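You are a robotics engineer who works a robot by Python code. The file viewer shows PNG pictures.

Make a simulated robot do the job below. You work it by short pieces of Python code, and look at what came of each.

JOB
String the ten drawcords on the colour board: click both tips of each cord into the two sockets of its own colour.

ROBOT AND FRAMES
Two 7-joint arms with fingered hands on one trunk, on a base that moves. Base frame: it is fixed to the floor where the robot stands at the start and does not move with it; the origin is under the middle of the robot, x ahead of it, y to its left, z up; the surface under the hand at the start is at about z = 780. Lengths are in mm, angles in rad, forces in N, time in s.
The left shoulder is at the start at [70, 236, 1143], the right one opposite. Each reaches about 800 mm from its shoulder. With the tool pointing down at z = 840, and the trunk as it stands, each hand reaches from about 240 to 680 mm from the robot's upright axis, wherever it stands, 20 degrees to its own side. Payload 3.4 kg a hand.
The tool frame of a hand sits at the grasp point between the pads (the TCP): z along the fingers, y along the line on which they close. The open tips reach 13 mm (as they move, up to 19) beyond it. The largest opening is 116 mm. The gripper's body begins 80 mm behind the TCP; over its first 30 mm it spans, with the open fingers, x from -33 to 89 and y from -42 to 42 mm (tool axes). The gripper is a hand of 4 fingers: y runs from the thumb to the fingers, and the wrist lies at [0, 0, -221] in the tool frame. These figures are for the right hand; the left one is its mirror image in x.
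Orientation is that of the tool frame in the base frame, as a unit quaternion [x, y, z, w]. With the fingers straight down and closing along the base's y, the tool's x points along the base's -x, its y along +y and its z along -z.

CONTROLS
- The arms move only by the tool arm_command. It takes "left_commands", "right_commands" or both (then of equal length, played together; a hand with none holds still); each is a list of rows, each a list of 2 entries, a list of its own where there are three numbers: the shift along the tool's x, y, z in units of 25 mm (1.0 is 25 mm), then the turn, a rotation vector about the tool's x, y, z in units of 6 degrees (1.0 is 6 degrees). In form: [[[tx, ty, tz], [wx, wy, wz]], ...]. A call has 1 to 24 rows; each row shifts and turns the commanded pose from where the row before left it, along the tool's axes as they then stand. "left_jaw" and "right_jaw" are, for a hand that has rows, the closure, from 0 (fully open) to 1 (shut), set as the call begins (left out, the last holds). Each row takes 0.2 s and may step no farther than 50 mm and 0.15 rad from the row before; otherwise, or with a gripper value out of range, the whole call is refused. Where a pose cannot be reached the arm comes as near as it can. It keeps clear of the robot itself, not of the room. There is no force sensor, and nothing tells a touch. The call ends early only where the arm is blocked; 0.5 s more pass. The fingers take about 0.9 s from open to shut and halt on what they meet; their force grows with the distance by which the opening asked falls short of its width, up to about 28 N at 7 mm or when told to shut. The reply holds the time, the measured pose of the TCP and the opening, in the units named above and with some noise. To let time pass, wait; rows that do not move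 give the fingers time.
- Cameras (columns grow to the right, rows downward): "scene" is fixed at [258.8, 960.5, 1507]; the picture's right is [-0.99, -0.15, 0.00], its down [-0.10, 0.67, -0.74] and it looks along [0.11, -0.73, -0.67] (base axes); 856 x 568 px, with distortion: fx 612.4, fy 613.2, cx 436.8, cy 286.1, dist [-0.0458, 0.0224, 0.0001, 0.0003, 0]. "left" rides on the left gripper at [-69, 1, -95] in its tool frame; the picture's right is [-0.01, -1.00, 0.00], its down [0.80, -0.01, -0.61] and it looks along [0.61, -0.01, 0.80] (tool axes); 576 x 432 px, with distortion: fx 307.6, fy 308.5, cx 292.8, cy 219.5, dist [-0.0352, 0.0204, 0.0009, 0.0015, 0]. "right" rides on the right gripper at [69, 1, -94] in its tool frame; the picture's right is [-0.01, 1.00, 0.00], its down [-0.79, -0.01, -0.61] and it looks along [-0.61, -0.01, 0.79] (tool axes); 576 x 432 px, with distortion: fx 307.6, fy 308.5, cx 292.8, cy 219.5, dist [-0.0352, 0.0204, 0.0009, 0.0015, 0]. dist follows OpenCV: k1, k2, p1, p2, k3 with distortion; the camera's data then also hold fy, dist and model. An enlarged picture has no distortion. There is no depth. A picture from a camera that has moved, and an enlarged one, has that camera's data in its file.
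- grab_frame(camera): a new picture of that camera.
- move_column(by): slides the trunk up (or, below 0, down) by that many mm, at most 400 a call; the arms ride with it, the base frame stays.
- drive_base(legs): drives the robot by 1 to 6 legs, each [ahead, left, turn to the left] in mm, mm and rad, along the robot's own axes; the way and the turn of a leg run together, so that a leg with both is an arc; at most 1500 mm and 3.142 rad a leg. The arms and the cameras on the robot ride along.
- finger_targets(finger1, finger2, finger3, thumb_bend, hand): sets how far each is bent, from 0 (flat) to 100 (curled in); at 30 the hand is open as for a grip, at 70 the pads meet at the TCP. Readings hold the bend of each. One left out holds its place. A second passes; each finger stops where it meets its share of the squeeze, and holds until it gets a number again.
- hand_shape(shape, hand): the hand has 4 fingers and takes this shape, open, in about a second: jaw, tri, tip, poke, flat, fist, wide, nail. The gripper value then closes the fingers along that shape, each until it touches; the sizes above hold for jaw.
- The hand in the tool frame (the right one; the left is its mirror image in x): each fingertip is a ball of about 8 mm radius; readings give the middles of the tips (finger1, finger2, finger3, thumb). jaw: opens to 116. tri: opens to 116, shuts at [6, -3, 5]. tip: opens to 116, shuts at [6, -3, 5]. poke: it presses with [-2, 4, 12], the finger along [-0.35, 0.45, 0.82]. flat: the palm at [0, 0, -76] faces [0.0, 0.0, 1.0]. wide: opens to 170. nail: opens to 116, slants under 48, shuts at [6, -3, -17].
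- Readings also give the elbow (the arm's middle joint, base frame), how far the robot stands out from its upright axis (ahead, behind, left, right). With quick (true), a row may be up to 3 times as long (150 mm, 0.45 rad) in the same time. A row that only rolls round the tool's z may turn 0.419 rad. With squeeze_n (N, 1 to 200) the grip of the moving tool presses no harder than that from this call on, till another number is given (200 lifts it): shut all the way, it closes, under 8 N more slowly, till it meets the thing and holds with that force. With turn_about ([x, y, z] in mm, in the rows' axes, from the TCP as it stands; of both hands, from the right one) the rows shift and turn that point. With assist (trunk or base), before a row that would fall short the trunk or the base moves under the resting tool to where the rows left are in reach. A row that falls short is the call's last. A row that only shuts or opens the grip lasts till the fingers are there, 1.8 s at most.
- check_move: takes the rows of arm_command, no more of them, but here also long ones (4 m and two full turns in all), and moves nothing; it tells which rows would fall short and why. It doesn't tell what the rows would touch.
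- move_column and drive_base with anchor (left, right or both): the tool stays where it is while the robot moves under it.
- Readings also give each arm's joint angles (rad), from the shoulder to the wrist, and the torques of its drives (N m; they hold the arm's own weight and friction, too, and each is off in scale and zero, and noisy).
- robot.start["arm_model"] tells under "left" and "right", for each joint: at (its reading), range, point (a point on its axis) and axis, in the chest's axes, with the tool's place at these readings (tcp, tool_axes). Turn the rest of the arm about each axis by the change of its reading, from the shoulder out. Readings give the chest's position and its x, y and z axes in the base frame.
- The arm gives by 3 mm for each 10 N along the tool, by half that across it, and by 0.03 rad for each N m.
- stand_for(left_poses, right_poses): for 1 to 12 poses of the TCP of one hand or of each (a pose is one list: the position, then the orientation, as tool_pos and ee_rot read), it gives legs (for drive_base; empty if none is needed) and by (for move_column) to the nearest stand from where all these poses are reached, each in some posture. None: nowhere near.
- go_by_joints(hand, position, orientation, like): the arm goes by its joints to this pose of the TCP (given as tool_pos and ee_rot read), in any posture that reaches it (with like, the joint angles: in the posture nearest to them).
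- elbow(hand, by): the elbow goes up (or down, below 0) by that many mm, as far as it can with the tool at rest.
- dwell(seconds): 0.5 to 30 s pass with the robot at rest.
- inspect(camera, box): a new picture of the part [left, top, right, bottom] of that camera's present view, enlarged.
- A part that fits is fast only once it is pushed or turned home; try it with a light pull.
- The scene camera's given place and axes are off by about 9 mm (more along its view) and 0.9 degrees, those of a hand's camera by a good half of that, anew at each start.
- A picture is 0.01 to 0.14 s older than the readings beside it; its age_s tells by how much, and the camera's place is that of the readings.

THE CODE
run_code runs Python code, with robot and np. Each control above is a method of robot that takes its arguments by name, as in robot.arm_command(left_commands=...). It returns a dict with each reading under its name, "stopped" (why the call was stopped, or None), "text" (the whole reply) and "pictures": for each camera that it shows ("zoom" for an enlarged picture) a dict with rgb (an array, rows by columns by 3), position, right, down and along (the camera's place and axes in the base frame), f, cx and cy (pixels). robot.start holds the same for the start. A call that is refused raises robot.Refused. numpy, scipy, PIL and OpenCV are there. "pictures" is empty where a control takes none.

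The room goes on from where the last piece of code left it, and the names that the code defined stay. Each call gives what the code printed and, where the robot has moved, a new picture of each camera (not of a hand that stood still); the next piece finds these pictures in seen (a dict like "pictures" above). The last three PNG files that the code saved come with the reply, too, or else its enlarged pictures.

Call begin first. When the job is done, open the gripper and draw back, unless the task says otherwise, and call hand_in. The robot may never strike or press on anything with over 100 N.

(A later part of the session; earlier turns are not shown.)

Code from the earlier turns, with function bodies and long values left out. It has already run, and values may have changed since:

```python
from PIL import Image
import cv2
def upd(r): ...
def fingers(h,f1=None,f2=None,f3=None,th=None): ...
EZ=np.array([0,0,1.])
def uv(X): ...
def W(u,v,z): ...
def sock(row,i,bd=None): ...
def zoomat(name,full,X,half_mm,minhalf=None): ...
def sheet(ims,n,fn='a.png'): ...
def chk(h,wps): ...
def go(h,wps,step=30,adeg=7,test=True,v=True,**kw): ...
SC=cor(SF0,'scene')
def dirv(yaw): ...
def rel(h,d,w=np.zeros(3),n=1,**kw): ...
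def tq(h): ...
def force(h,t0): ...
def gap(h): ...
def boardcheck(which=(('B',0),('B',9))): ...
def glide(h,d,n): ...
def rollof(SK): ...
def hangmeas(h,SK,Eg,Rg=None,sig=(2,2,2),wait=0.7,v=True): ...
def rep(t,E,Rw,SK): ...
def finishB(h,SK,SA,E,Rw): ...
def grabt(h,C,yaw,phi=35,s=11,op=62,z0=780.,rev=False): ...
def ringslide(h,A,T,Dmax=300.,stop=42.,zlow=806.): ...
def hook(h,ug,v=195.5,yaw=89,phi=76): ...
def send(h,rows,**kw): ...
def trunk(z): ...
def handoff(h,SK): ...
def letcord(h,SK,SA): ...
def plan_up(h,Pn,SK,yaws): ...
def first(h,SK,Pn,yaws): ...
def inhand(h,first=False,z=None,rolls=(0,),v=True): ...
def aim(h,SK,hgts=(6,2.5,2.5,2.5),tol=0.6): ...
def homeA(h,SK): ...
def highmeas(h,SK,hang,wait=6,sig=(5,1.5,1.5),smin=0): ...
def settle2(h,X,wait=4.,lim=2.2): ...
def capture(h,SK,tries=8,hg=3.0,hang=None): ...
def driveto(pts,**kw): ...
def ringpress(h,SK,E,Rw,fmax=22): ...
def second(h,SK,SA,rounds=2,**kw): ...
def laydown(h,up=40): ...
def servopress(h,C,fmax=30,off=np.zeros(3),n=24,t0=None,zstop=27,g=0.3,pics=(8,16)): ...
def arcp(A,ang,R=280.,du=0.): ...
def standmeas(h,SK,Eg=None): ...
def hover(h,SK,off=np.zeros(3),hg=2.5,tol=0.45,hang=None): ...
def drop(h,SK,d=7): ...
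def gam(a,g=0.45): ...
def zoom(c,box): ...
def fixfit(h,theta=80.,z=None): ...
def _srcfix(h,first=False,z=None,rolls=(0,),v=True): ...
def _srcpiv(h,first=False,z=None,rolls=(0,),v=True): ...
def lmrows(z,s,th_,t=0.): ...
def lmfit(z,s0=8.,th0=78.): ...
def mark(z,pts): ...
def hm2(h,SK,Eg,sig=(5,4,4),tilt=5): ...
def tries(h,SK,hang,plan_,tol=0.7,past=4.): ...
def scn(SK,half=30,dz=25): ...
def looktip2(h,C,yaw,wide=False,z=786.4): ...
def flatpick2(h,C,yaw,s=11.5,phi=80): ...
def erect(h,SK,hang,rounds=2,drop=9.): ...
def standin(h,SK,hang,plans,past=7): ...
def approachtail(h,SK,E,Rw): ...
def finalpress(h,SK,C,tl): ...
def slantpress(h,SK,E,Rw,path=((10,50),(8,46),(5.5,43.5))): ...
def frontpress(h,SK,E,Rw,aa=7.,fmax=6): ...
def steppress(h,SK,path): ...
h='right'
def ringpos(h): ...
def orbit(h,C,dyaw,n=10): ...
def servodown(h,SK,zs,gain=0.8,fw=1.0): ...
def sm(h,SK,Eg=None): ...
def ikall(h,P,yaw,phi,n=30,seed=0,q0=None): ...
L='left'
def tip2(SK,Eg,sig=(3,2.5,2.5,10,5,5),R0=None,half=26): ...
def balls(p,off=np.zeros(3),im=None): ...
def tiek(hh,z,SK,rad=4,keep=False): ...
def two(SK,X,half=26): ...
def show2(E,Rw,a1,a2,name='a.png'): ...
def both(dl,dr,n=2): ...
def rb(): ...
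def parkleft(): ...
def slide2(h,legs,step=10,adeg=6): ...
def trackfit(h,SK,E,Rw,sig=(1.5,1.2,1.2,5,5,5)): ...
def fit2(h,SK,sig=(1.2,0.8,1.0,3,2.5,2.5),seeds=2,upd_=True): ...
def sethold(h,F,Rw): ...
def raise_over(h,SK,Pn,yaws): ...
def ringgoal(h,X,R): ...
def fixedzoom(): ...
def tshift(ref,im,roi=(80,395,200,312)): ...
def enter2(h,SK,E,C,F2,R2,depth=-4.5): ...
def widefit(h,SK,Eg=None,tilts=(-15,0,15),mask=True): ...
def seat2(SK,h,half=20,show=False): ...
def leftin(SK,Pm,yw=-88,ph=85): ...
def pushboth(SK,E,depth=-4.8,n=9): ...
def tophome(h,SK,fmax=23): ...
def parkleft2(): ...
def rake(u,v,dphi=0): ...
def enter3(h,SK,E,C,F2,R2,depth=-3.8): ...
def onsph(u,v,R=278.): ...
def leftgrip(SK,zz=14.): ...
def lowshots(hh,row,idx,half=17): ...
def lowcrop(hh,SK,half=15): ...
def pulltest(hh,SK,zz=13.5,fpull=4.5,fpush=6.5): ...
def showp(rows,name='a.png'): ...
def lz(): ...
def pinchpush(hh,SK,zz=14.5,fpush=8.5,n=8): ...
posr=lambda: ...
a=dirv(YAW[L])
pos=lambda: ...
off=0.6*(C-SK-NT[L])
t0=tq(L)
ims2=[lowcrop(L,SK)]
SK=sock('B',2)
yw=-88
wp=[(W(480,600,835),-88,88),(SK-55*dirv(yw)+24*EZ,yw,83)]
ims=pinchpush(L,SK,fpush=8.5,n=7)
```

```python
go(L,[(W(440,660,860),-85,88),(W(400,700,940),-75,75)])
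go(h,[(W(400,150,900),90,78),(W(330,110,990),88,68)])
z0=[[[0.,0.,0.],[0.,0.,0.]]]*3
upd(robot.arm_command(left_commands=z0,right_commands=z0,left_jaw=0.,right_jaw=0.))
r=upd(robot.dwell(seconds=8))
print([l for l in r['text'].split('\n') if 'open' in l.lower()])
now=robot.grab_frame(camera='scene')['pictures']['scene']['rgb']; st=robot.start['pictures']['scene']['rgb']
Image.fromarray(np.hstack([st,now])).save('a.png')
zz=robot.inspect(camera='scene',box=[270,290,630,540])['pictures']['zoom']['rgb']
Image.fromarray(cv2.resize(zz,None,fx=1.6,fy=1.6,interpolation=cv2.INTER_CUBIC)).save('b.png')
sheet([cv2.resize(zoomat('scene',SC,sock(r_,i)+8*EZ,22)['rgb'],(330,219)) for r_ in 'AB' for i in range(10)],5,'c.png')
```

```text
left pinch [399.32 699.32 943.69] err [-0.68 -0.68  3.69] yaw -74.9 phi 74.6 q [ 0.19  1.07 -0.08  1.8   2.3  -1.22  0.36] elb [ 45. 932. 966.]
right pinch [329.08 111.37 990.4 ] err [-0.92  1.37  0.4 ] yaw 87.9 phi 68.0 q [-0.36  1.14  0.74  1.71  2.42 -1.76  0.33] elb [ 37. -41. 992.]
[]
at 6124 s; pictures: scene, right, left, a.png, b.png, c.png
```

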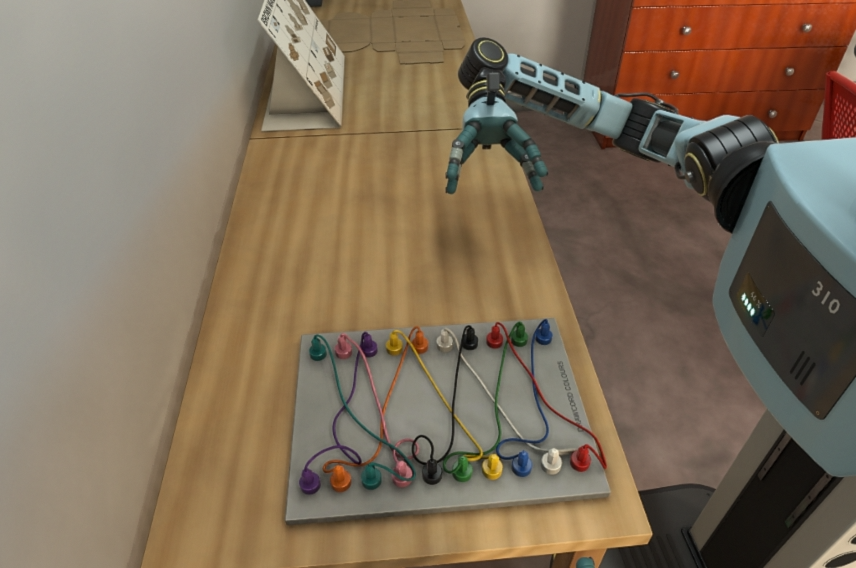

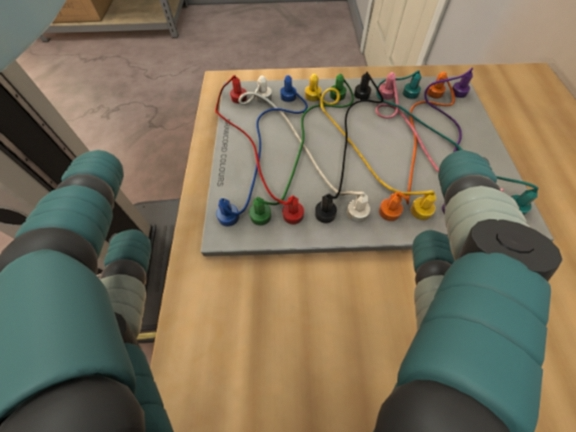

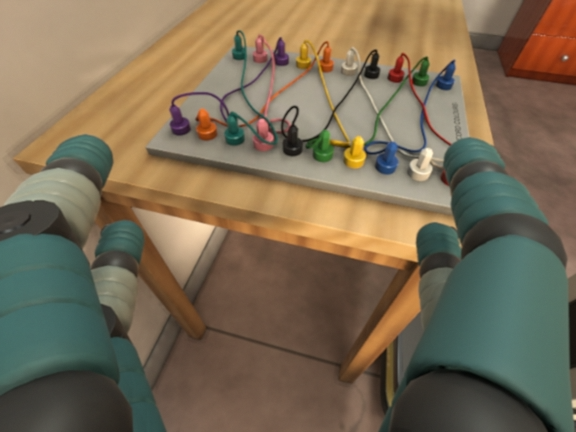

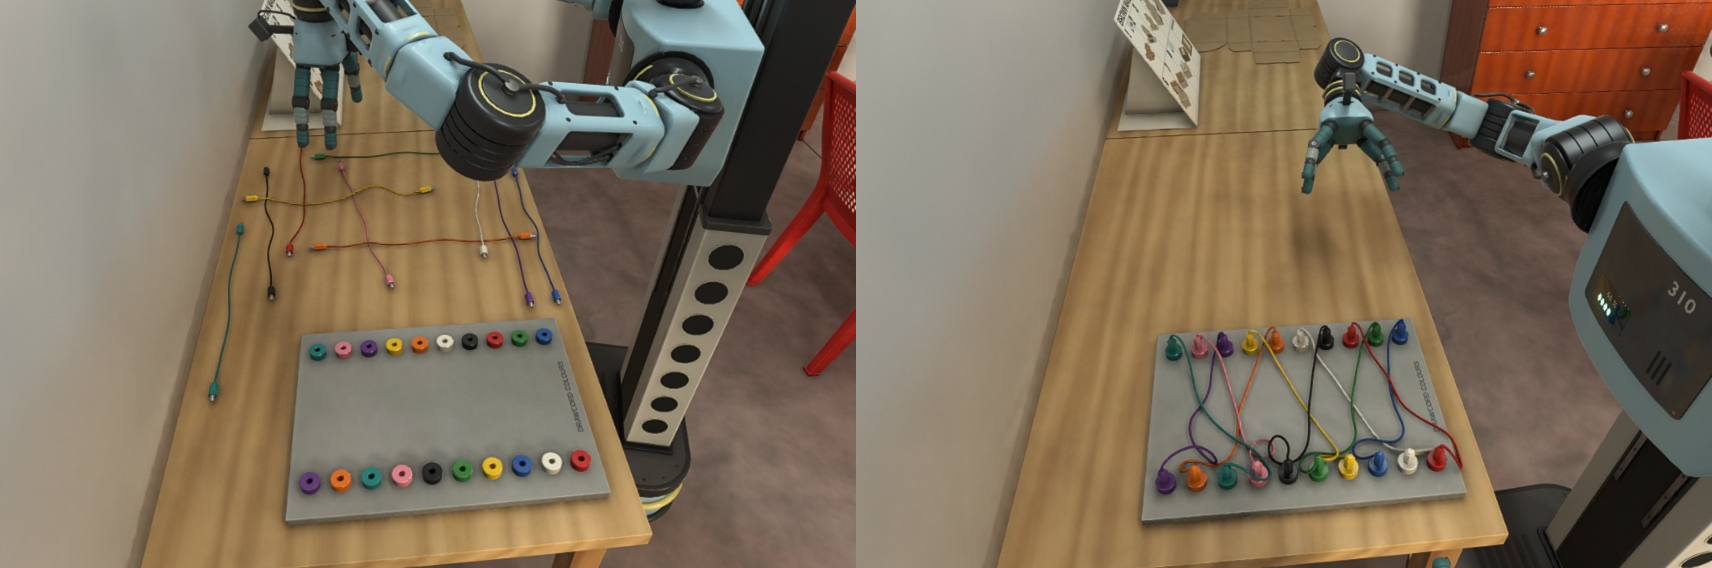

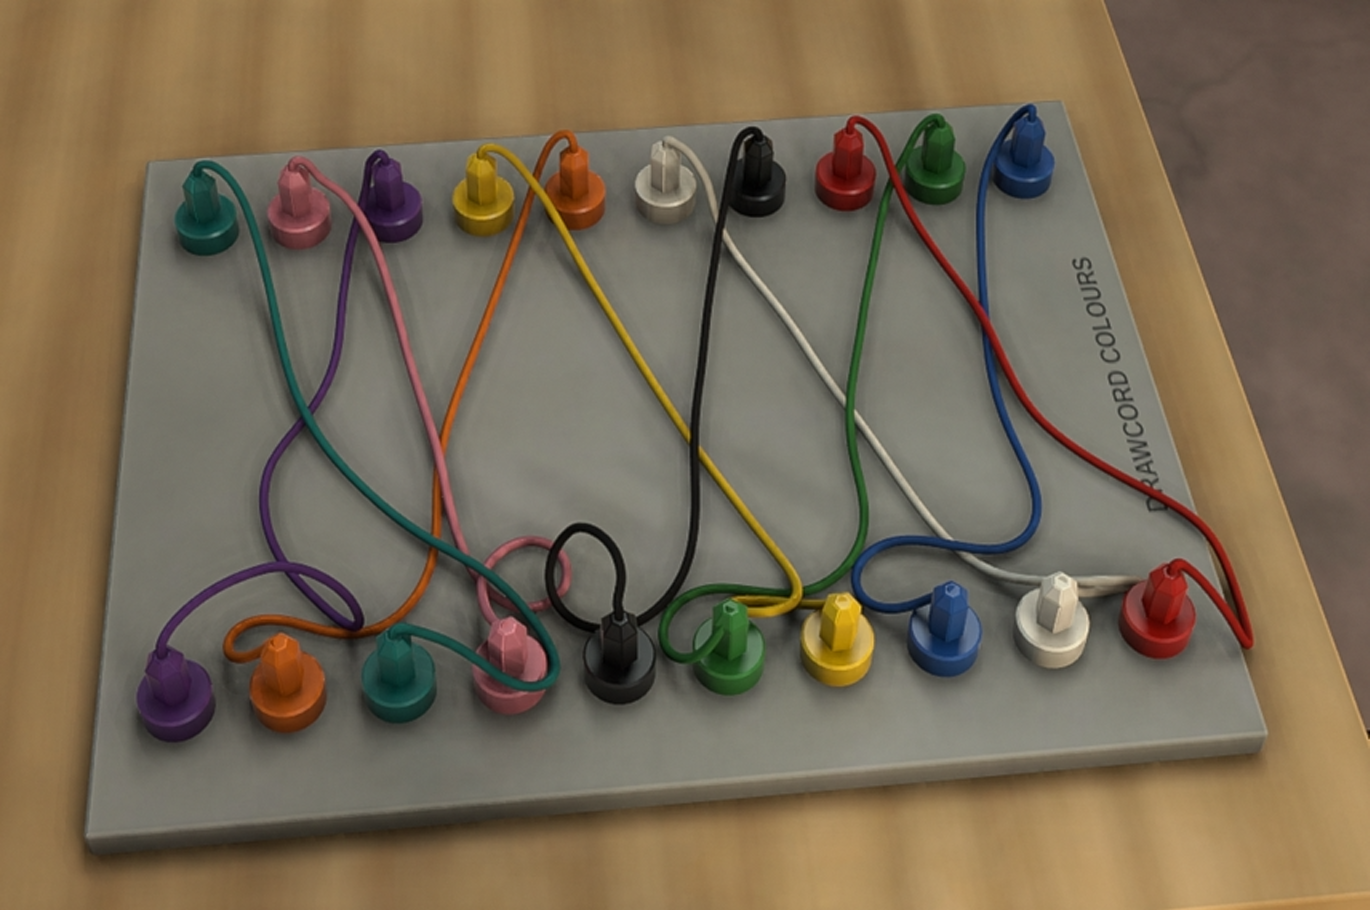

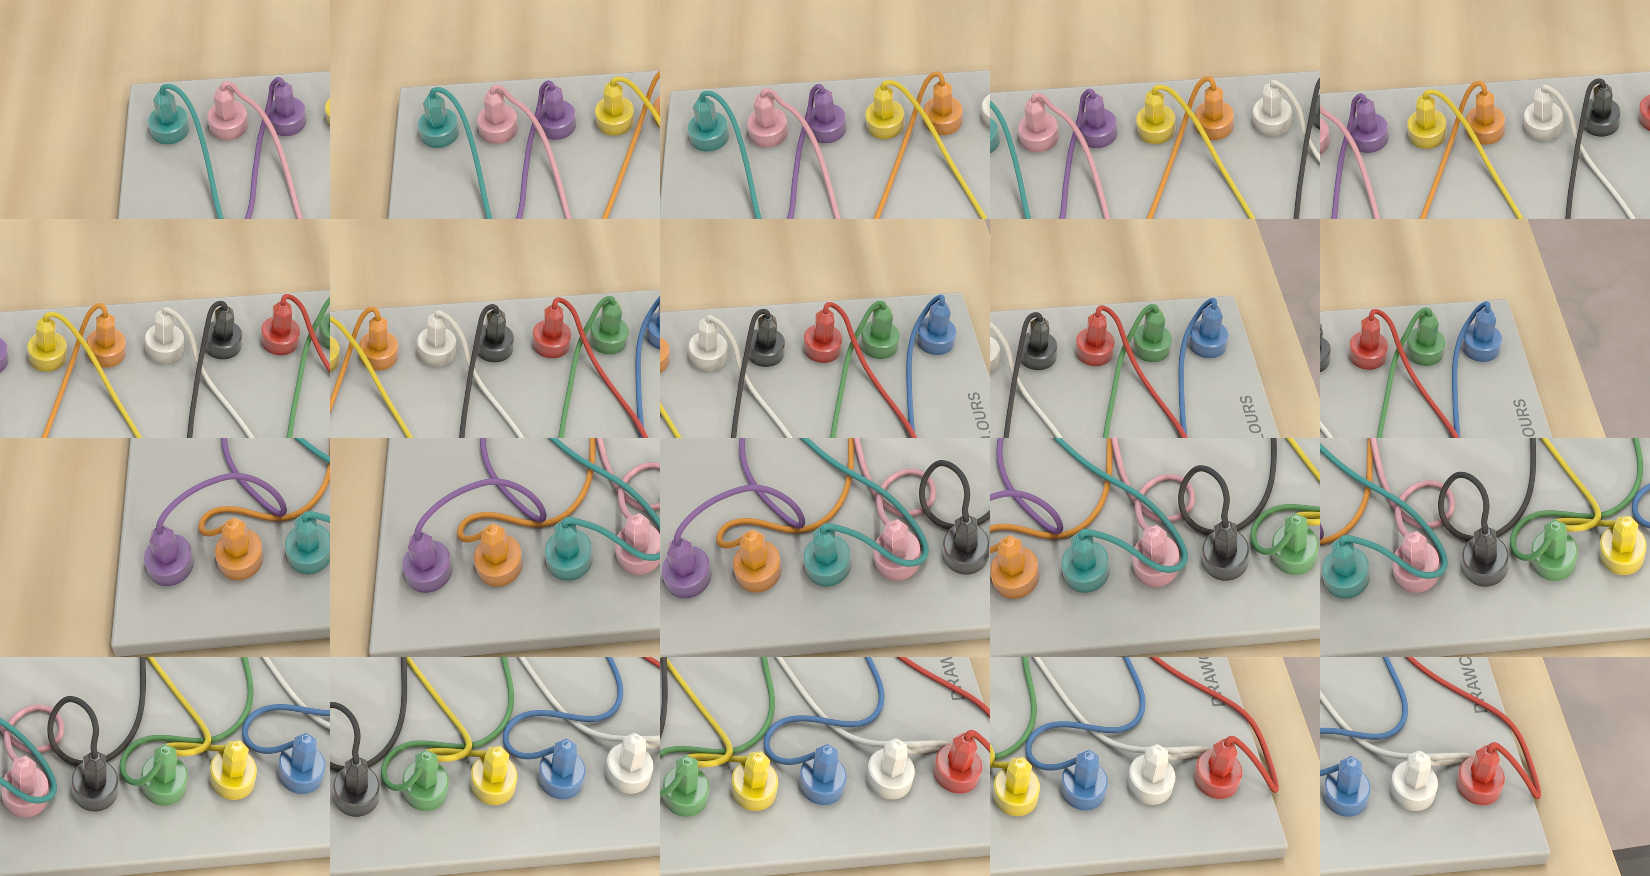

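Request:
hand_in()

```text
Handed in.
```

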